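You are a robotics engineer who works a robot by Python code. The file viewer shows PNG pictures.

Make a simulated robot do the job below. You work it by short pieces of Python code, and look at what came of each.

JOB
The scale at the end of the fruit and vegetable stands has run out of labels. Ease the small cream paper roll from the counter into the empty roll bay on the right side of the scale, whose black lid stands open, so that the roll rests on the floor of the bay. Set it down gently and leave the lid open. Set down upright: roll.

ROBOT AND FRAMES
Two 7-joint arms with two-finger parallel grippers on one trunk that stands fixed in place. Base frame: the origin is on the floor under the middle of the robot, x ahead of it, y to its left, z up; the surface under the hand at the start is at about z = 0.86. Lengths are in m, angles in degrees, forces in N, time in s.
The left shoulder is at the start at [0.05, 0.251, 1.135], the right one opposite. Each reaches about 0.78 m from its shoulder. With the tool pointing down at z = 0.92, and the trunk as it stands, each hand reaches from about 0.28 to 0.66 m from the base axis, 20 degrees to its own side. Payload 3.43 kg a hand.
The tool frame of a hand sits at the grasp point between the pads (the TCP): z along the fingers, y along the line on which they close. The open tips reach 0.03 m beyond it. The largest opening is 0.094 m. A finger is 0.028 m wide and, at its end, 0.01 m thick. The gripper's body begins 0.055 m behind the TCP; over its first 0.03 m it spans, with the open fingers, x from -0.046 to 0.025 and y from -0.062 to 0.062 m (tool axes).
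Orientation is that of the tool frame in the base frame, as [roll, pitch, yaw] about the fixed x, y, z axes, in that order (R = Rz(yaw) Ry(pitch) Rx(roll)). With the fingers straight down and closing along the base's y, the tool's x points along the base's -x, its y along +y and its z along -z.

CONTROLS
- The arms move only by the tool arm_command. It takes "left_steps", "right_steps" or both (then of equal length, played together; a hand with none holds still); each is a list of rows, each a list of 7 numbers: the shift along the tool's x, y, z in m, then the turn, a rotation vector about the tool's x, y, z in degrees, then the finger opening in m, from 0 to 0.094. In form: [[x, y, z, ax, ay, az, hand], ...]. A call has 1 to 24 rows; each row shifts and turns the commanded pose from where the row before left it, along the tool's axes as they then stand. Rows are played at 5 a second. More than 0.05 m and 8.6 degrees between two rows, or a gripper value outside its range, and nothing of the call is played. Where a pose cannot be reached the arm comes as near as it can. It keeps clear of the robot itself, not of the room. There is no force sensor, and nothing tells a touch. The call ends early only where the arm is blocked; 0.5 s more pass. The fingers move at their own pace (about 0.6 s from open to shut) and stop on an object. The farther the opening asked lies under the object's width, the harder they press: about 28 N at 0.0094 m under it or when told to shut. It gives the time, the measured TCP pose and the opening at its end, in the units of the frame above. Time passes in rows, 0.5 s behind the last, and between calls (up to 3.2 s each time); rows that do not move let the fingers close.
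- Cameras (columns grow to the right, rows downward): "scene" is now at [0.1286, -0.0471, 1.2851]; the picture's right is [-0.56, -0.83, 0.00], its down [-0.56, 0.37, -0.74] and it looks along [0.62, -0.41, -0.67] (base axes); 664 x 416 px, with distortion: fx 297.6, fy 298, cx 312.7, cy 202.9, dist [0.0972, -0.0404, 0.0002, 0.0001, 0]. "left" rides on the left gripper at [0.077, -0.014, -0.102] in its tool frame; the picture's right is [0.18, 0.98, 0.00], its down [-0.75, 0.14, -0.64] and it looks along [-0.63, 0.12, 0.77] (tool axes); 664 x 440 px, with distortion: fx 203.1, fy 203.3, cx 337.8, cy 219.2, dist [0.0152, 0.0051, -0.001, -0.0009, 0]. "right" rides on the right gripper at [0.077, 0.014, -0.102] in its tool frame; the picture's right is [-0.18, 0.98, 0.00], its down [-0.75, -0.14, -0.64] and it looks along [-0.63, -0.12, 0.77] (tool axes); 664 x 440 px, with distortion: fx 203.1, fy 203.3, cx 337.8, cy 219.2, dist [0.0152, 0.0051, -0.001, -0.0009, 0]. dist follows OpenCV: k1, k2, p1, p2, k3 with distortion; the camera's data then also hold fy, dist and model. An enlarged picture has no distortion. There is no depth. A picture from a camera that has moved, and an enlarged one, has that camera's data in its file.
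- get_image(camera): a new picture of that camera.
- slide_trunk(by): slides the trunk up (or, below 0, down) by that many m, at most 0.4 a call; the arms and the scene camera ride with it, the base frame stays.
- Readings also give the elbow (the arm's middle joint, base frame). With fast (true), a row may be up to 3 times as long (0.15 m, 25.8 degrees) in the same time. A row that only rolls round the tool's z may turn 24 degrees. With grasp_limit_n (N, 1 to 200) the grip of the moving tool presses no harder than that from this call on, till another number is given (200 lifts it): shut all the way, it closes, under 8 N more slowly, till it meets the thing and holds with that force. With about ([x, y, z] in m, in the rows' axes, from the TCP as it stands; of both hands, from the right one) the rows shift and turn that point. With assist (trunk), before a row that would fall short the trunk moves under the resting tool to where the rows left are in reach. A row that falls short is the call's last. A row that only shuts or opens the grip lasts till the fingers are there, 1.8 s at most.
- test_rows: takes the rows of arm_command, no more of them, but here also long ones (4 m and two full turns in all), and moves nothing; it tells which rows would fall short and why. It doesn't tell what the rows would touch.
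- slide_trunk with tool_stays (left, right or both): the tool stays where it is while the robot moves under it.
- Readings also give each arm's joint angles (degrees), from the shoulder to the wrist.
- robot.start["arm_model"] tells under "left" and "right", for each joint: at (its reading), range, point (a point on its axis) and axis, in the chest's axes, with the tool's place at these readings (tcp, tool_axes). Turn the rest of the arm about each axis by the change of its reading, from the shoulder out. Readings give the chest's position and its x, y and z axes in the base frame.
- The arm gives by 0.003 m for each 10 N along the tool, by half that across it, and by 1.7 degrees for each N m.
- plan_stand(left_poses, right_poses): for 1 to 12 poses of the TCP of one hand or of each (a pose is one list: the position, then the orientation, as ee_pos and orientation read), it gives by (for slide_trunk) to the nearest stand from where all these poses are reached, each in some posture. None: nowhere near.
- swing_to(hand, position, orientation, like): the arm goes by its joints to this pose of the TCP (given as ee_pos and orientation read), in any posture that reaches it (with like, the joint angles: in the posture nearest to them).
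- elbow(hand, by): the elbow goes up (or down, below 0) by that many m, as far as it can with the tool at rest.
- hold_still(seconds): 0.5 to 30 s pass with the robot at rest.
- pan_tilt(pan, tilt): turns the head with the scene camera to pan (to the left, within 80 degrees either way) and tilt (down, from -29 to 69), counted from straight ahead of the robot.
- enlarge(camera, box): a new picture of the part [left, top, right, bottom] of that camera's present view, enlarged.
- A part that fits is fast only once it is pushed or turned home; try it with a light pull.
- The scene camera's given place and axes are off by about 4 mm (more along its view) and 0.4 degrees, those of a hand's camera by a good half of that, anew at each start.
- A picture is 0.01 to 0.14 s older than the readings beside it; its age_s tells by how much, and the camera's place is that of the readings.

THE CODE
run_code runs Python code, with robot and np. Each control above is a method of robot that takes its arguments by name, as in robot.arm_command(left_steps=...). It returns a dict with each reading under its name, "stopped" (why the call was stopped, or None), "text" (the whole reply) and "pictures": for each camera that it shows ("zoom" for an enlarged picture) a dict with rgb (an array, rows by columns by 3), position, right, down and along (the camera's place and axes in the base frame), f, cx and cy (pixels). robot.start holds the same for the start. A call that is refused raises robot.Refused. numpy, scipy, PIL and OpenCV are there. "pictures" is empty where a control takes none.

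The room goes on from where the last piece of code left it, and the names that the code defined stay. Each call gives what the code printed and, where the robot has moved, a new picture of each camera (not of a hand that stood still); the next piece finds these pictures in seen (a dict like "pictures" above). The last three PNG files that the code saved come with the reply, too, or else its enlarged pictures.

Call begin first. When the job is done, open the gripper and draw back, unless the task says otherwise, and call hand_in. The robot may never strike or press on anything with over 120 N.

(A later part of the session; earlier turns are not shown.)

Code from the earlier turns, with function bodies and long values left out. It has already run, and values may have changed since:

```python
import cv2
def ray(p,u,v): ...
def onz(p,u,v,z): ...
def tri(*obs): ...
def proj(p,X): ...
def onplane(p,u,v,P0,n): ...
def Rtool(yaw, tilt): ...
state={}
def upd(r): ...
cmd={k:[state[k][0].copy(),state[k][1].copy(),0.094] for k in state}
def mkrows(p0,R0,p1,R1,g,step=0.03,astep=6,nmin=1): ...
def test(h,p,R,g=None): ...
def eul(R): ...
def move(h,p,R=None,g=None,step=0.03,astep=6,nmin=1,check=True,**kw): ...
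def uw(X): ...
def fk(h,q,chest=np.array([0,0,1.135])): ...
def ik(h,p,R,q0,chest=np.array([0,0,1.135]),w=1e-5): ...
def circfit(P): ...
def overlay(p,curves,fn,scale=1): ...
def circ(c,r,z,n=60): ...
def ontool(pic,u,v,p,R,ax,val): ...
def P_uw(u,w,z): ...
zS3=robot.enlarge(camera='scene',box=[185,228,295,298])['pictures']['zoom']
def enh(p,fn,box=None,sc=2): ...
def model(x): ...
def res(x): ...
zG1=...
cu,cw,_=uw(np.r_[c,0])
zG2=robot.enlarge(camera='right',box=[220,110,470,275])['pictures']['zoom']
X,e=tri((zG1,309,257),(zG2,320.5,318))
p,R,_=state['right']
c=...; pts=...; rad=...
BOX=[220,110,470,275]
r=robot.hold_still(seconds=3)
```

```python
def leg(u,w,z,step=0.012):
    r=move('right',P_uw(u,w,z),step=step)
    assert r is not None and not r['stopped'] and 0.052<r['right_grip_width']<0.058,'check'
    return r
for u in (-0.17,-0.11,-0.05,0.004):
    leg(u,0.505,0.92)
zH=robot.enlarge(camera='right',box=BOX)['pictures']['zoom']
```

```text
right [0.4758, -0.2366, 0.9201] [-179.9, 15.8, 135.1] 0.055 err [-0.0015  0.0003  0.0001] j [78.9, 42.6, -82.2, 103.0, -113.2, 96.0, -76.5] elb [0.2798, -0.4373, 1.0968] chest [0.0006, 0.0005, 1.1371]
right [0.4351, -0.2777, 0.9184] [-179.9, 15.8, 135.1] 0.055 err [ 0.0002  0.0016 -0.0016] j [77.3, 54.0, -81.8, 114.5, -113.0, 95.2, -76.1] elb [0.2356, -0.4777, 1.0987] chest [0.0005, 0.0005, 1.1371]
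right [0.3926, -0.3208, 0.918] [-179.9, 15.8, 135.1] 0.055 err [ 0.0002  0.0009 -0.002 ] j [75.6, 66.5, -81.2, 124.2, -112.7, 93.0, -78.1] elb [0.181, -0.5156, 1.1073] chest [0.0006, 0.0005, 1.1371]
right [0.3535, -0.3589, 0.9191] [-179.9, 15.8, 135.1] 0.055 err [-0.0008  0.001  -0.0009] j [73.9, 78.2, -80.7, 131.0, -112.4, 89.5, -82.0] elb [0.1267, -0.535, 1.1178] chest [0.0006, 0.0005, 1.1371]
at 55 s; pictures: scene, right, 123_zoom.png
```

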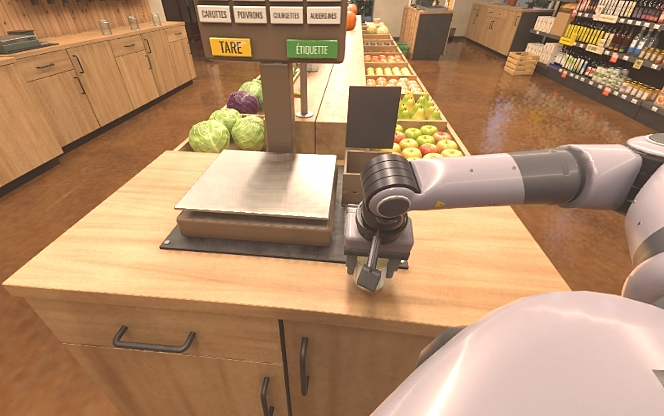

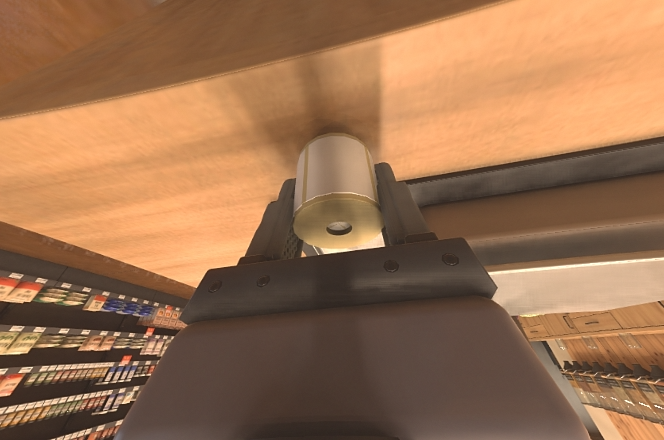

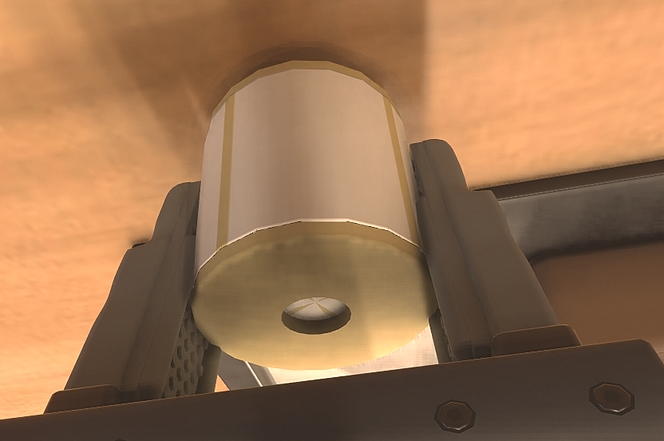

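```python
leg(0.004,0.53,0.95)
leg(0.004,0.60,0.985)
leg(0.004,0.66,1.025)
leg(0.004,0.725,1.025)
leg(0.004,0.788,1.025)
zI=robot.enlarge(camera='right',box=[200,10,480,260])['pictures']['zoom']
zS5=robot.enlarge(camera='scene',box=[300,85,450,215])['pictures']['zoom']
```

```text
right [0.3727, -0.3769, 0.9505] [-179.8, 15.8, 135.1] 0.055 err [0.0008 0.0007 0.0005] j [77.3, 78.6, -77.3, 126.6, -107.6, 92.5, -88.0] elb [0.1255, -0.5415, 1.126] chest [0.0006, 0.0005, 1.1371]
right [0.4219, -0.4281, 0.9852] [-179.9, 15.8, 135.1] 0.055 err [ 0.0005 -0.001   0.0002] j [80.8, 76.4, -73.7, 111.1, -105.0, 94.6, -102.3] elb [0.1412, -0.5361, 1.1311] chest [0.0005, 0.0004, 1.1371]
right [0.4654, -0.4701, 1.0247] [-179.9, 15.8, 135.1] 0.055 err [ 0.0015 -0.0006 -0.0003] j [85.3, 71.0, -71.1, 95.0, -105.2, 98.5, -114.4] elb [0.1636, -0.5237, 1.1367] chest [0.0005, 0.0004, 1.1371]
right [0.5089, -0.5153, 1.0232] [-179.9, 16.2, 135.0] 0.055 err [-0.0009  0.0002 -0.0018] j [86.5, 64.6, -71.4, 76.7, -108.6, 95.3, -126.2] elb [0.1939, -0.5114, 1.136] chest [0.0006, 0.0005, 1.1371]
right [0.5559, -0.559, 1.0247] [-180.0, 15.9, 135.1] 0.055 err [ 0.0015  0.001  -0.0003] j [89.7, 54.3, -72.1, 51.6, -111.7, 91.4, -140.5] elb [0.2395, -0.4807, 1.1429] chest [0.0005, 0.0004, 1.1371]
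at 63 s; pictures: scene, right, 135_zoom.png, 136_zoom.png
```

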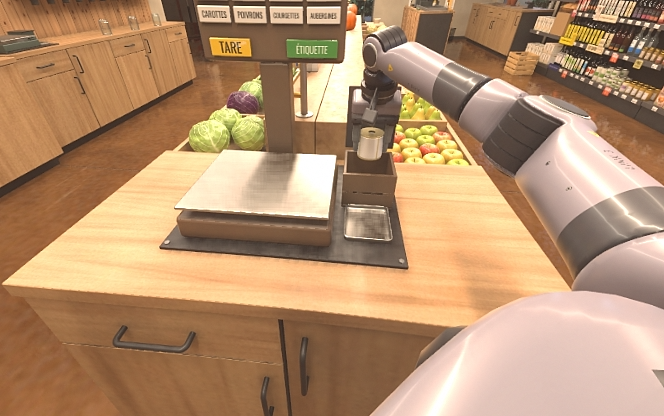

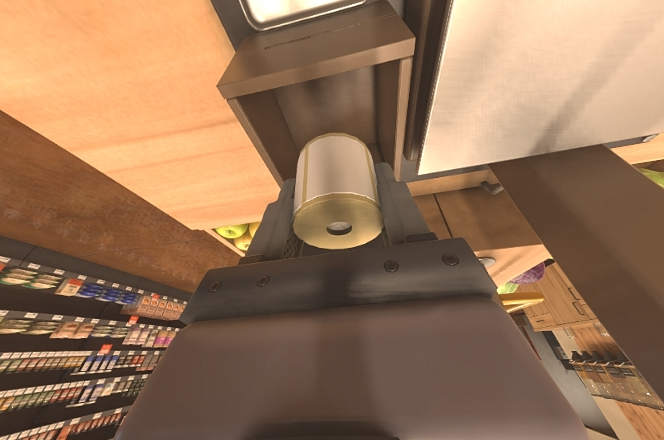

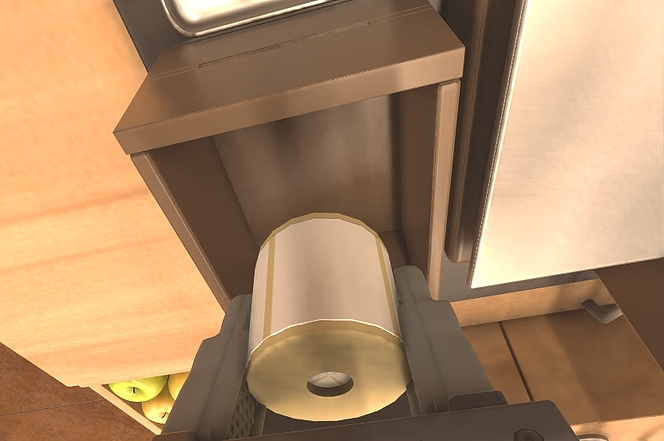

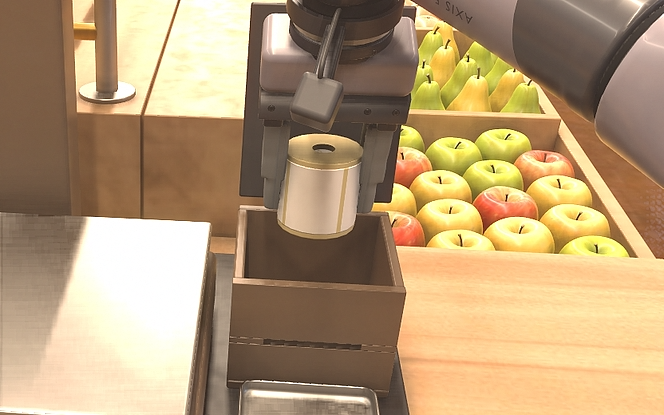

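```python
print('tcp',uw(state['right'][0]))
for n,uv in dict(FL=(465,46),FR=(112,133),FLin=(439,85),FRin=(146,151)).items(): print(n,uw(onz(zI,*uv,0.9585)))
leg(0.0045,0.788,0.978,step=0.008)
print('tcp',uw(state['right'][0]))
zI2=robot.enlarge(camera='right',box=[170,40,510,280])['pictures']['zoom']
zS5=robot.enlarge(camera='scene',box=[310,115,430,205])['pictures']['zoom']
```

```text
tcp [0.0022 0.7883 1.0247]
FL [-0.0541  0.7306  0.9585]
FR [0.0652 0.7315 0.9585]
FLin [-0.0468  0.7393  0.9585]
FRin [0.0573 0.7392 0.9585]
right [0.5545, -0.56, 0.9746] [-180.0, 16.0, 135.0] 0.055 err [ 0.0005  0.0004 -0.0034] j [83.7, 55.6, -72.6, 53.5, -110.8, 85.6, -138.7] elb [0.2334, -0.4867, 1.1234] chest [0.0005, 0.0004, 1.1371]
tcp [0.0039 0.7881 0.9746]
at 65 s; pictures: scene, right, 140_zoom.png, 141_zoom.png
```

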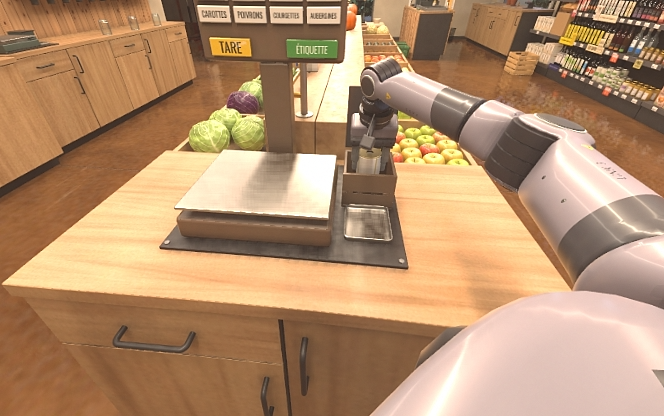

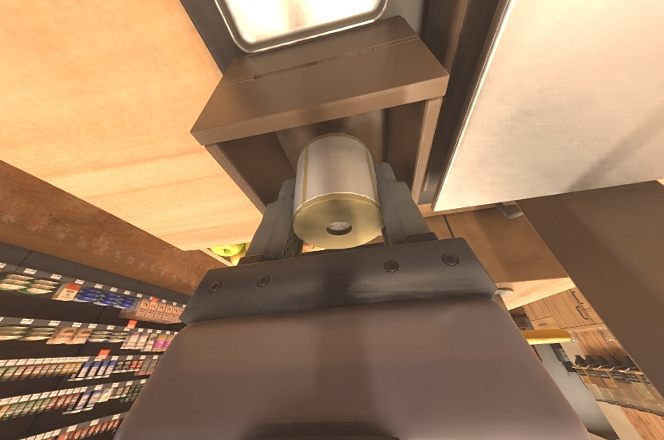

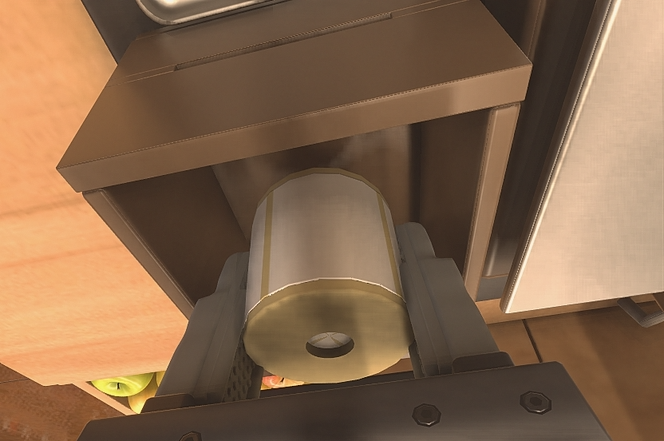

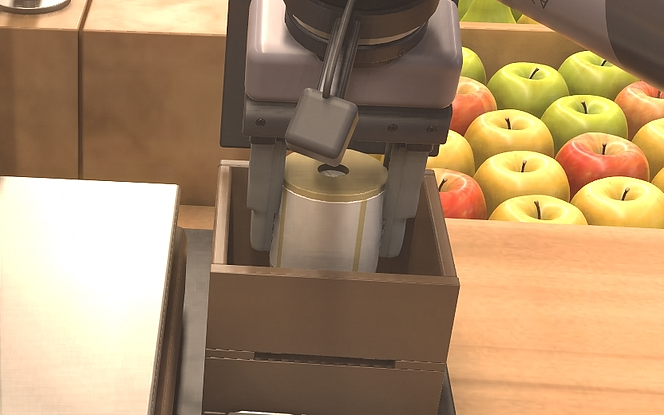

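```python
for n,uv in dict(FL=(533,65),FR=(56,168),FLin=(490,109),FRin=(102,189)).items(): print(n,uw(onz(zI2,*uv,0.9585)))
leg(0.005,0.789,0.952,step=0.006)
leg(0.005,0.789,0.936,step=0.004)
print('tcp',uw(state['right'][0]))
zJ=robot.enlarge(camera='right',box=BOX)['pictures']['zoom']
zS5=robot.enlarge(camera='scene',box=[310,115,430,205])['pictures']['zoom']
```

```text
FL [-0.0544  0.7301  0.9585]
FR [0.0638 0.7305 0.9585]
FLin [-0.0465  0.7381  0.9585]
FRin [0.0566 0.7386 0.9585]
right [0.5543, -0.5608, 0.9498] [-180.0, 16.0, 135.0] 0.055 err [-0.0001  0.0006 -0.0022] j [80.6, 55.9, -72.9, 53.6, -110.4, 82.4, -138.3] elb [0.2298, -0.4843, 1.1152] chest [0.0006, 0.0004, 1.1371]
right [0.5542, -0.5621, 0.9339] [-179.9, 16.0, 135.0] 0.055 err [-0.0002 -0.0007 -0.0021] j [78.8, 55.7, -73.1, 53.1, -110.3, 80.4, -138.1] elb [0.2328, -0.4843, 1.1097] chest [0.0006, 0.0004, 1.1371]
tcp [0.0056 0.7893 0.9339]
at 67 s; pictures: scene, right, 147_zoom.png, 148_zoom.png
```

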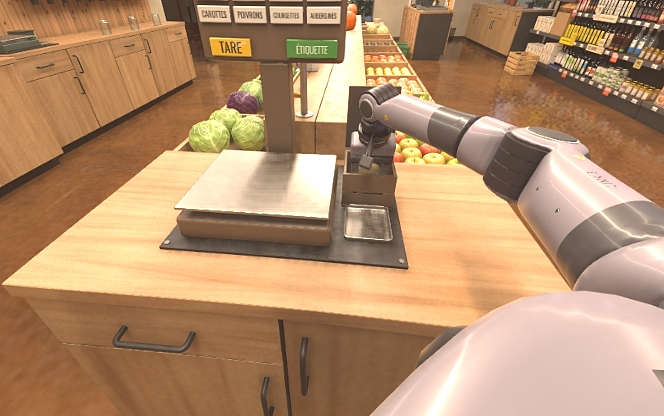

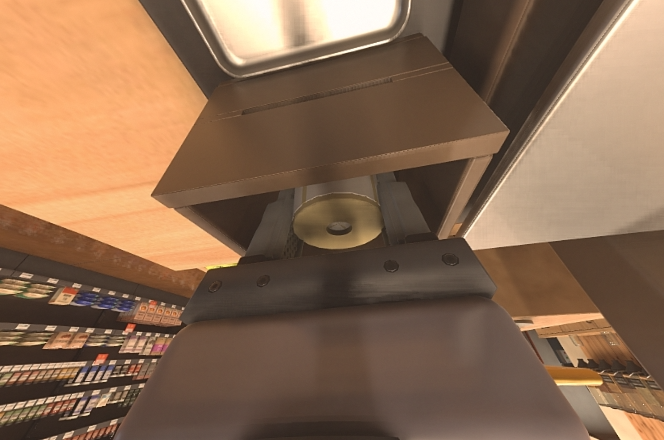

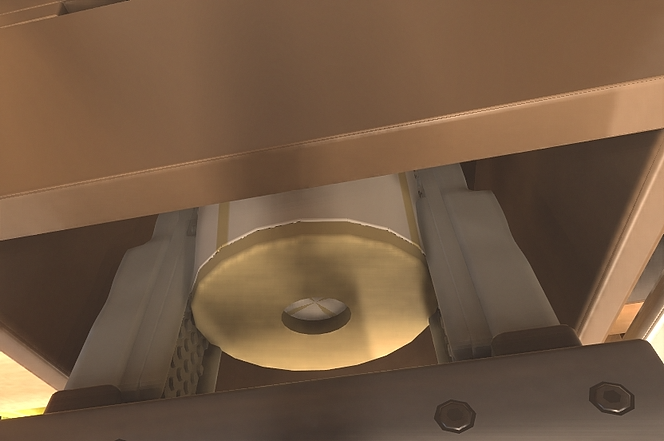

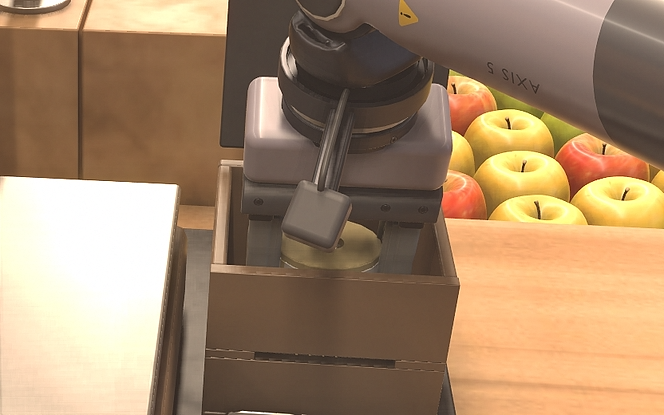

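```python
def shift(a,b,box,m=14):
    ga=cv2.GaussianBlur(cv2.cvtColor(np.ascontiguousarray(a['rgb']),cv2.COLOR_RGB2GRAY).astype(np.float32),(0,0),1)
    gb=cv2.GaussianBlur(cv2.cvtColor(np.ascontiguousarray(b['rgb']),cv2.COLOR_RGB2GRAY).astype(np.float32),(0,0),1)
    x0,y0,x1,y1=box
    M=cv2.matchTemplate(gb[y0-m:y1+m,x0-m:x1+m],ga[y0:y1,x0:x1],cv2.TM_CCOEFF_NORMED)
    j,i=np.unravel_index(M.argmax(),M.shape)
    def sub(v,k): return 0.5*(v[k-1]-v[k+1])/(v[k-1]-2*v[k]+v[k+1]) if 0<k<len(v)-1 else 0
    return np.array([i-m+sub(M[j],i),j-m+sub(M[:,i],j)])
def edge(p):
    g=cv2.GaussianBlur(cv2.cvtColor(np.ascontiguousarray(p['rgb']),cv2.COLOR_RGB2GRAY).astype(np.float32),(0,0),1)
    out=[]
    for x in range(520,580,4):
        d=-np.diff(g[100:280,x]);k=d.argmax();out.append(100.5+k+0.5*(d[k-1]-d[k+1])/(d[k-1]-2*d[k]+d[k+1]))
    return float(np.mean(out))
log=[(0.936,state['right'][0][2],edge(zJ))];print(log)
def stepdown(zc):
    r=robot.arm_command(right_steps=mkrows(cmd['right'][0],cmd['right'][1],P_uw(0.005,0.789,zc),cmd['right'][1],0.0,nmin=2)+[[0,0,0,0,0,0,0.0]]);upd(r)
    cmd['right'][0]=P_uw(0.005,0.789,zc)
    z=robot.enlarge(camera='right',box=BOX)['pictures']['zoom']
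    log.append((zc,r['right_ee_pos'][2],edge(z)))
    print(round(zc,4),uw(state['right'][0]),r['right_orientation'],r['right_grip_width'],'edge',round(log[-1][2],2),'d',round(log[-1][2]-log[-2][2],2),'roll',shift(zJ,z,(270,285,365,345)),r['stopped'])
    return z
for zc in (0.9345,0.933,0.9315,0.930,0.9285,0.927):
    zK=stepdown(zc)
    if log[-1][2]-log[-2][2]<1.0 and log[-1][1]-zc>-0.001: break
```

```text
[(0.936, np.float64(0.9339), 147.1962857703368)]
0.9345 [0.0047 0.789  0.9327] [-180.0, 16.0, 135.0] 0.055 edge 157.31 d 10.12 roll [-0.0033  0.0004] None
0.933 [0.0054 0.7896 0.9305] [-180.0, 16.0, 135.0] 0.055 edge 164.8 d 7.49 roll [0.1414 0.0008] None
0.9315 [0.0054 0.7895 0.9294] [-180.0, 16.0, 135.0] 0.055 edge 172.96 d 8.16 roll [ 0.0545 -0.0115] None
0.93 [0.0045 0.7893 0.9286] [-180.0, 16.0, 135.0] 0.055 edge 182.56 d 9.59 roll [ 0.1225 -0.1216] None
0.9285 [0.0053 0.7886 0.926 ] [-180.0, 16.0, 135.0] 0.055 edge 189.7 d 7.15 roll [ 0.1136 -0.0615] None
0.927 [0.0042 0.7881 0.9248] [-180.0, 16.1, 135.0] 0.055 edge 204.23 d 14.53 roll [ 0.0933 -0.1251] None
at 71 s; pictures: scene, right, 157_zoom.png, 159_zoom.png, 161_zoom.png
```

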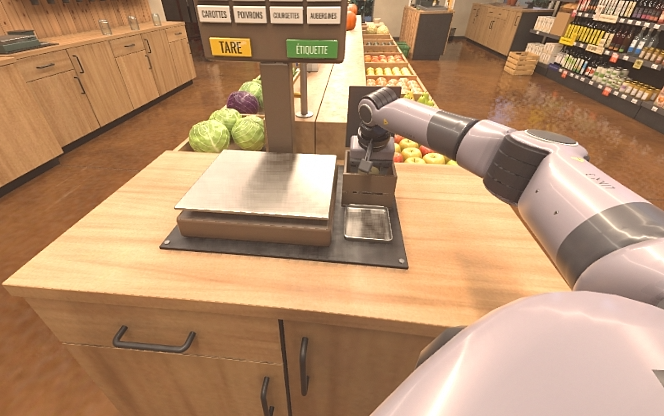

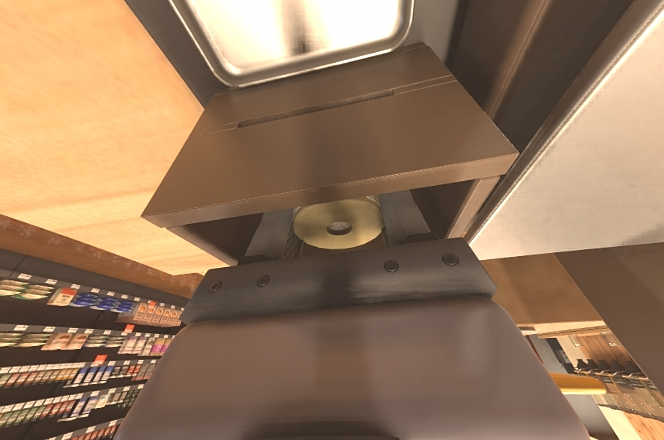

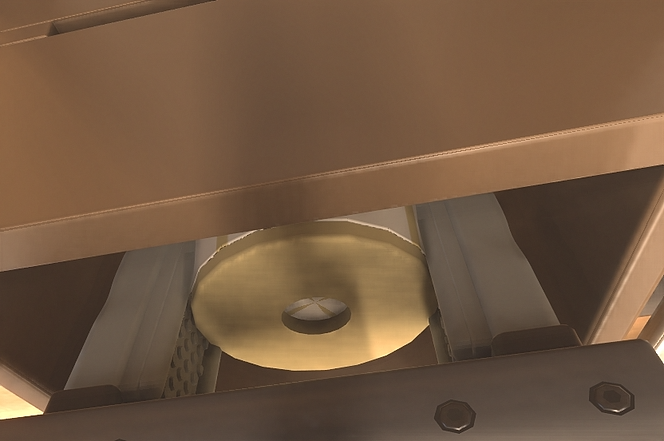

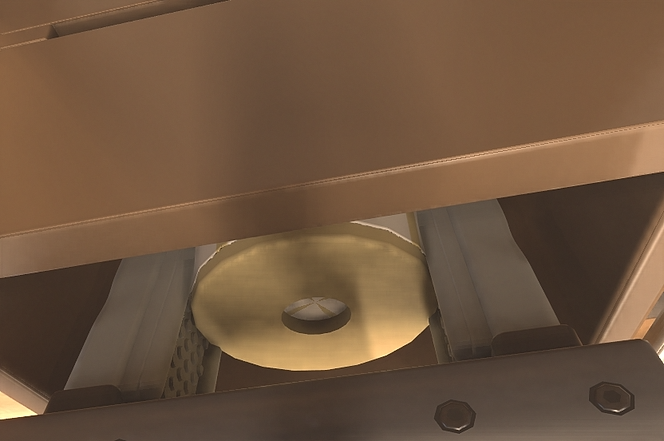

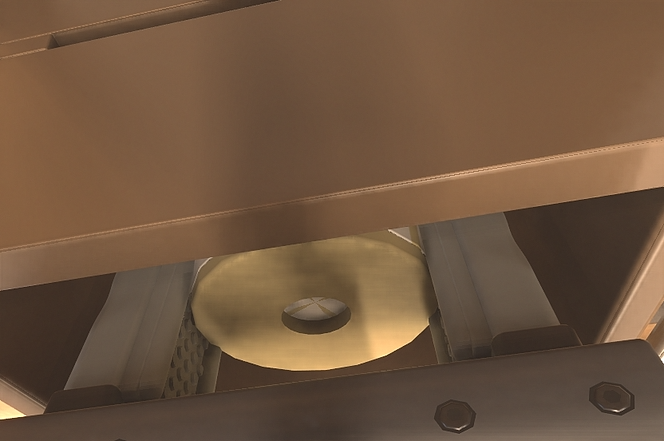

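```python
for zc in (0.926,0.925,0.924,0.923,0.922,0.921):
    zK=stepdown(zc)
    if log[-1][2]-log[-2][2]<2.5 or log[-1][1]-zc>-0.0007: break
```

```text
0.926 [0.0053 0.7871 0.9239] [-180.0, 16.1, 135.0] 0.055 edge 206.9 d 2.67 roll [-0.0183 -0.1803] None
0.925 [0.0046 0.7898 0.9229] [180.0, 16.0, 135.0] 0.055 edge 209.79 d 2.89 roll [-0.2047 -0.1122] None
0.924 [0.0056 0.7893 0.9215] [180.0, 16.0, 135.0] 0.055 edge 218.75 d 8.96 roll [ 0.0795 -0.131 ] None
0.923 [0.0054 0.7892 0.9214] [180.0, 16.0, 135.0] 0.055 edge 219.88 d 1.13 roll [ 0.0614 -0.1278] None
at 74 s; pictures: scene, right, 166_zoom.png, 168_zoom.png, 170_zoom.png
```

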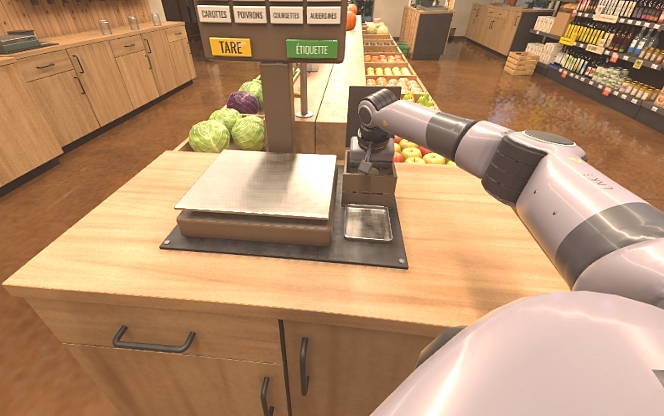

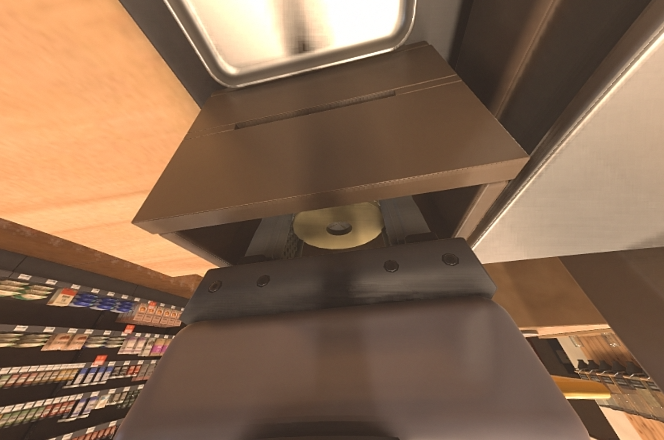

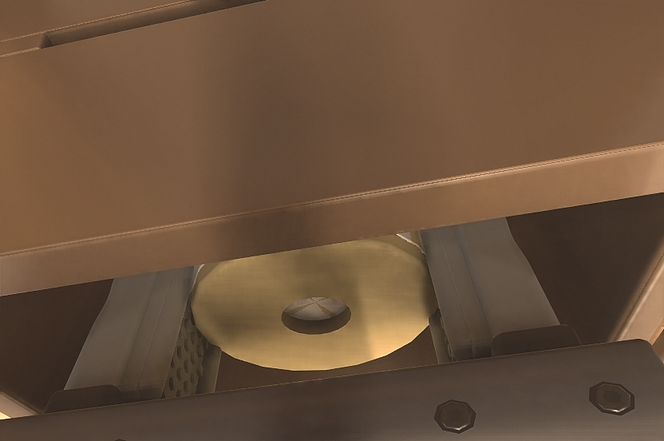

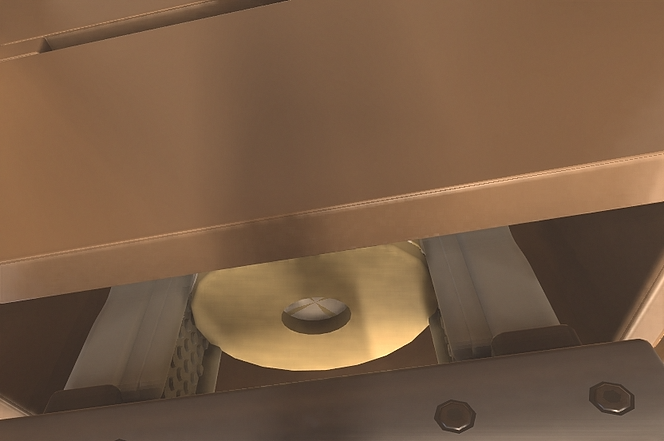

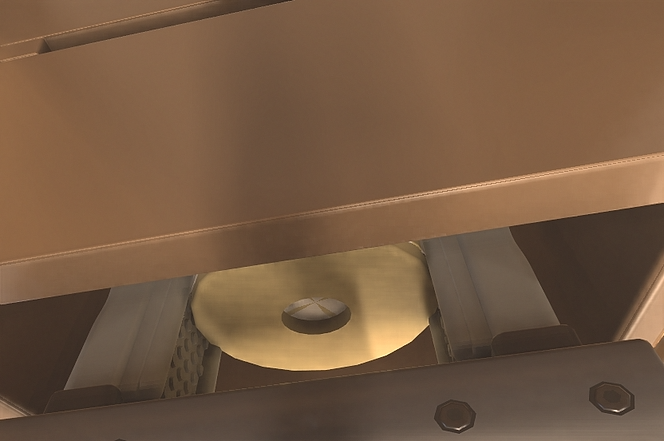

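```python
zK=stepdown(0.9217)
zS5=robot.enlarge(camera='scene',box=[310,115,430,205])['pictures']['zoom']
```

```text
0.9217 [0.005  0.7902 0.9213] [180.0, 16.0, 135.0] 0.055 edge 228.76 d 8.88 roll [-0.0398 -0.09  ] None
at 75 s; pictures: scene, 173_zoom.png, 174_zoom.png
```

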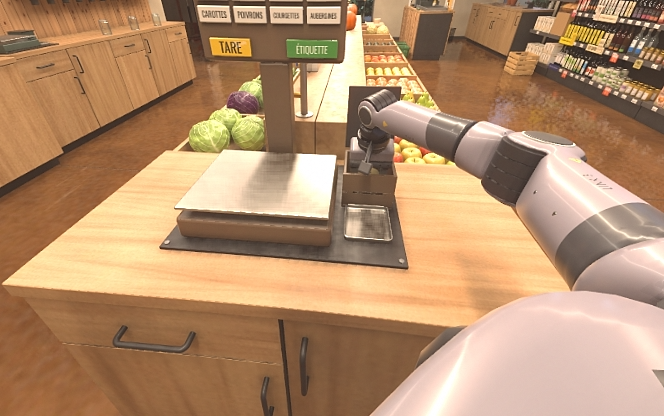

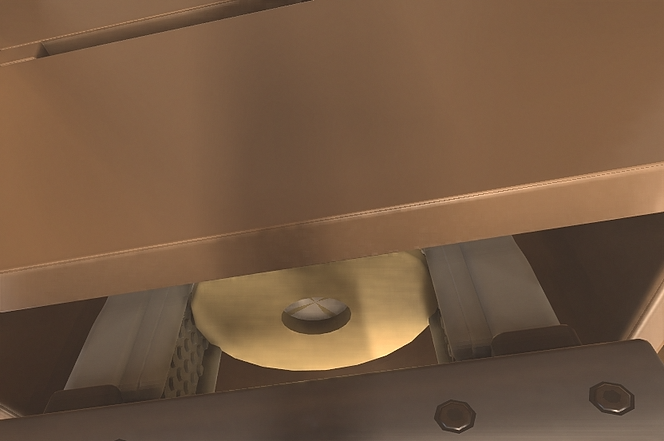

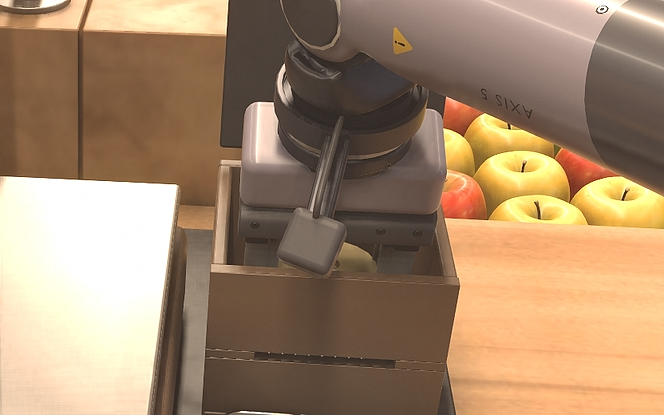

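```python
for zc in (0.9207,0.9197,0.9187):
    zK=stepdown(zc)
    if log[-1][2]-log[-3][2]<4: break
```

```text
0.9207 [0.0049 0.7895 0.9188] [180.0, 16.0, 135.0] 0.055 edge 241.09 d 12.33 roll [ 0.1698 -0.0864] None
0.9197 [0.0048 0.7894 0.9188] [180.0, 16.0, 135.0] 0.055 edge 241.37 d 0.27 roll [-0.1908  0.0094] None
0.9187 [0.0048 0.7894 0.9187] [180.0, 16.0, 135.0] 0.055 edge 241.34 d -0.02 roll [ 0.1373 -0.1493] None
at 77 s; pictures: scene, 177_zoom.png, 179_zoom.png, 181_zoom.png
```

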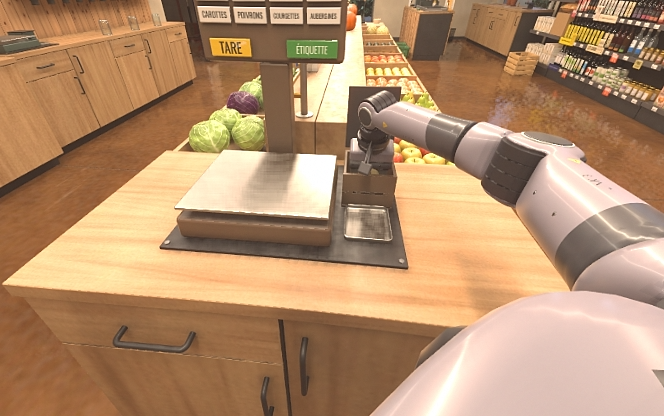

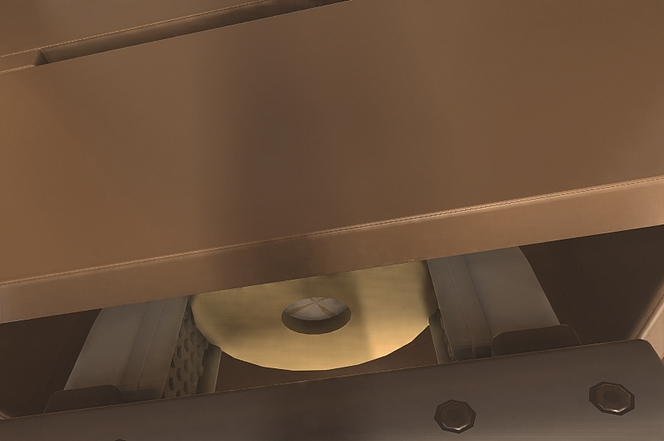

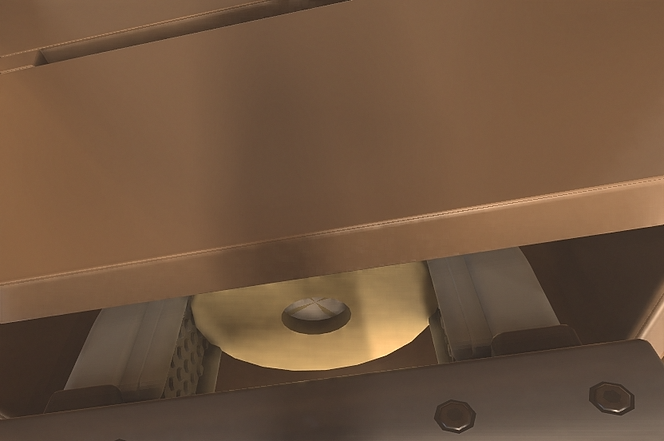

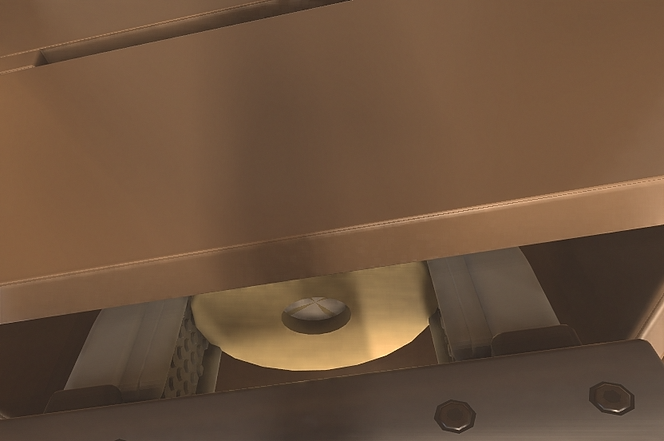

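```python
zK=stepdown(0.9195)
r=robot.arm_command(right_steps=[[0,0,0,0,0,0,0.064]]*4);upd(r);cmd['right'][2]=0.064
print(uw(state['right'][0]),r['right_grip_width'],r['stopped'])
zK2=robot.enlarge(camera='right',box=BOX)['pictures']['zoom']
print('edge',edge(zK2),'roll shift',shift(zK,zK2,(270,290,365,345)))
zS5=robot.enlarge(camera='scene',box=[320,130,420,200])['pictures']['zoom']
```

```text
0.9195 [0.0048 0.7894 0.9187] [180.0, 16.0, 135.0] 0.055 edge 241.36 d 0.02 roll [ 0.1254 -0.0525] None
[0.0053 0.7898 0.9181] 0.0639 None
edge 245.89513839880627 roll shift [0.5224 3.2265]
at 80 s; pictures: scene, right, 184_zoom.png, 186_zoom.png, 187_zoom.png
```

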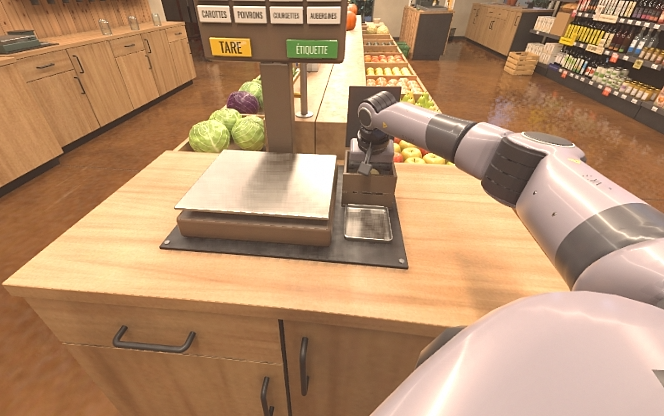

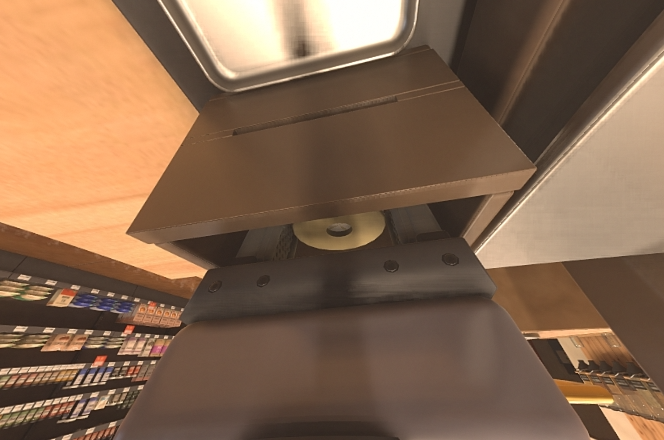

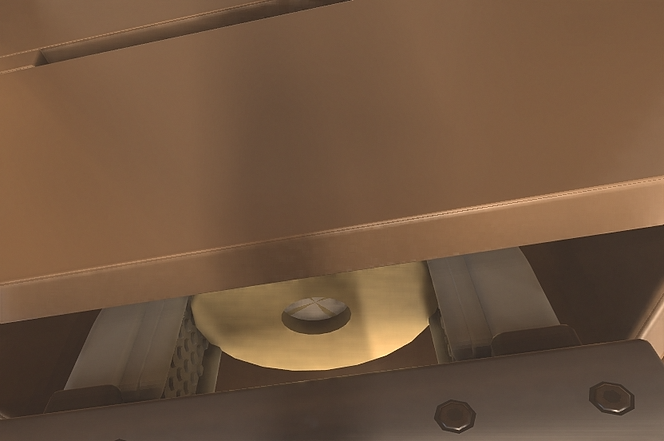

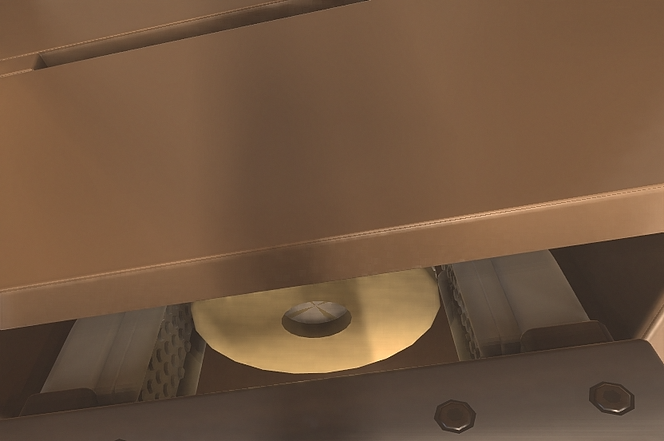

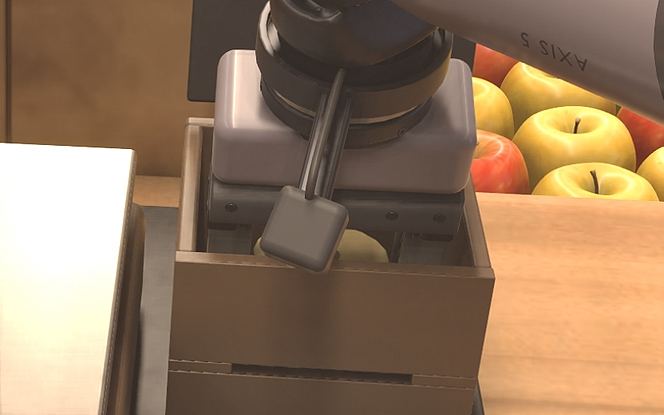

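```python
r=move('right',P_uw(0.005,0.788,0.955),step=0.005)
r=move('right',P_uw(0.005,0.785,1.01),step=0.008)
r=move('right',P_uw(0.005,0.78,1.05),step=0.015)
r=move('right',P_uw(0.005,0.78,1.05),g=0.094,nmin=3)
zM=robot.enlarge(camera='right',box=[225,25,445,205])['pictures']['zoom']
```

```text
right [0.5545, -0.5601, 0.9548] [180.0, 16.0, 135.0] 0.0639 err [ 0.0008  0.0006 -0.0002] j [81.2, 55.7, -72.7, 53.4, -110.5, 83.0, -138.3] elb [0.2335, -0.4858, 1.1149] chest [0.0004, 0.0006, 1.1371]
right [0.5518, -0.559, 1.0071] [180.0, 16.0, 135.0] 0.0639 err [ 0.0003 -0.0004 -0.0029] j [87.4, 55.7, -72.0, 53.9, -111.3, 89.8, -139.3] elb [0.2356, -0.4869, 1.1336] chest [0.0005, 0.0005, 1.1371]
right [0.5478, -0.5546, 1.0496] [180.0, 16.0, 135.0] 0.0639 err [-0.0002  0.0005 -0.0004] j [92.3, 55.0, -71.6, 53.7, -112.0, 95.0, -139.9] elb [0.2376, -0.4837, 1.1512] chest [0.0004, 0.0006, 1.1371]
right [0.548, -0.5546, 1.0495] [180.0, 16.0, 135.0] 0.0939 err [-0.      0.0005 -0.0005] j [92.3, 55.0, -71.6, 53.7, -112.0, 94.9, -139.9] elb [0.2376, -0.4837, 1.1512] chest [0.0005, 0.0005, 1.1371]
at 85 s; pictures: scene, right, 197_zoom.png
```

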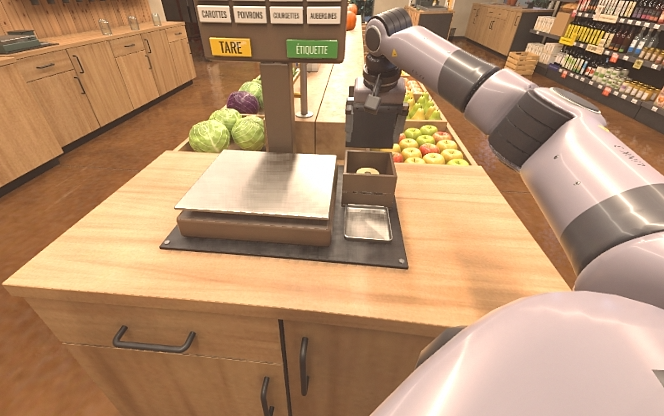

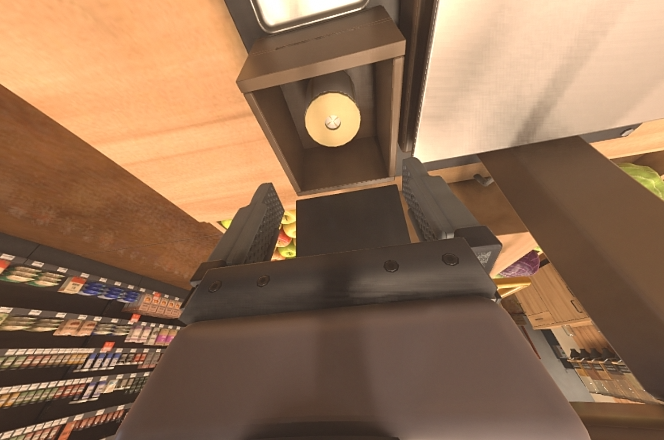

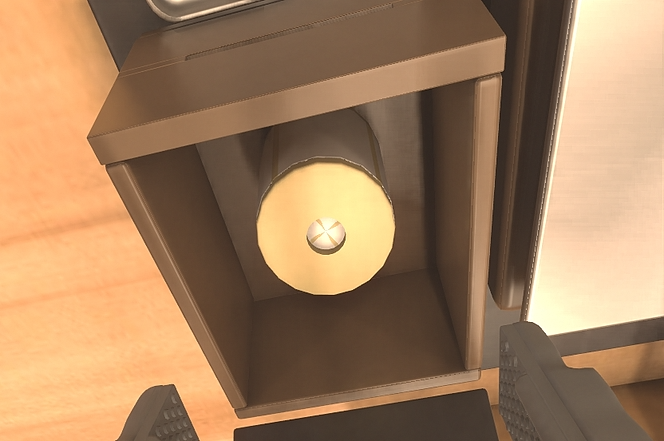

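```python
r=move('right',P_uw(0.03,0.68,1.07),step=0.02)
r=move('right',P_uw(0.10,0.58,1.07),step=0.025)
robot.hold_still(seconds=2)
zS6=robot.enlarge(camera='scene',box=[270,75,470,245])['pictures']['zoom']
pts=np.array([onz(zM,*uv,0.931) for uv in [(257,230),(395,226),(327,295),(326,162),(280,279),(375,275)]])
c,rad=circfit(pts);print(uw(np.r_[c,0.931]),rad)
```

```text
right [0.4595, -0.5015, 1.0691] [180.0, 16.1, 135.0] 0.0939 err [-0.0001  0.0005 -0.0009] j [89.9, 71.6, -68.3, 89.4, -105.0, 103.6, -121.7] elb [0.1616, -0.5265, 1.1427] chest [0.0006, 0.0005, 1.1371]
right [0.3397, -0.4806, 1.0694] [179.9, 16.2, 135.0] 0.0939 err [ 0.0003  0.0002 -0.0006] j [88.7, 92.1, -64.1, 117.4, -94.1, 106.0, -112.7] elb [0.0563, -0.5474, 1.1409] chest [0.001, -0.0006, 1.1338]
[0.0027 0.7917 0.931 ] 0.027729887310650812
at 90 s; pictures: scene, right, 204_zoom.png
```

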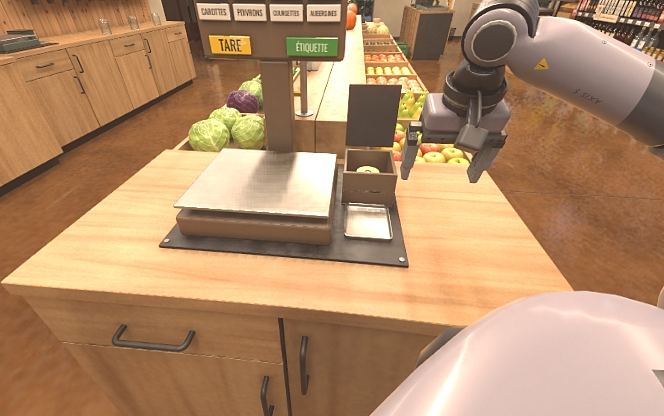

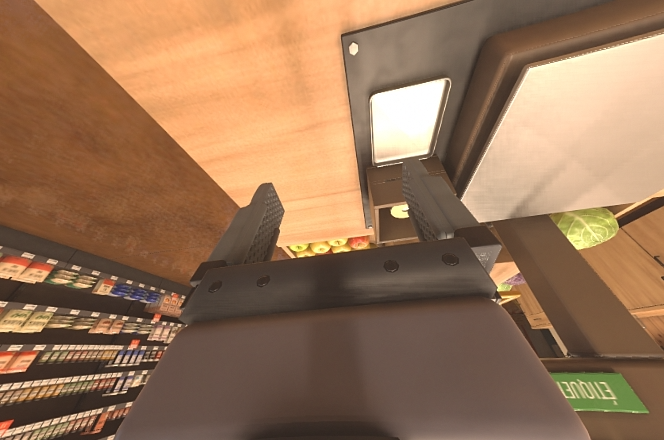

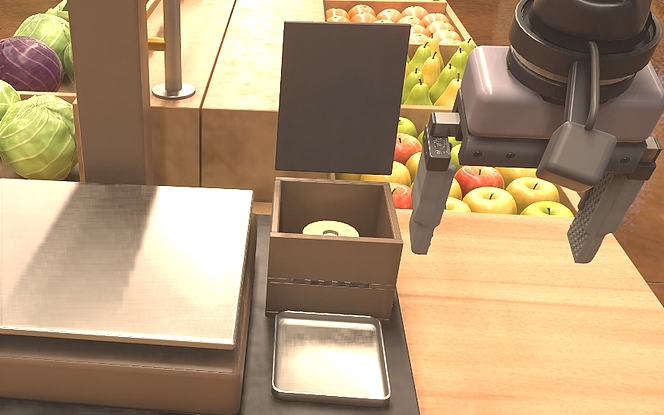

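Request:
hand_in()

```text
Handed in.
```

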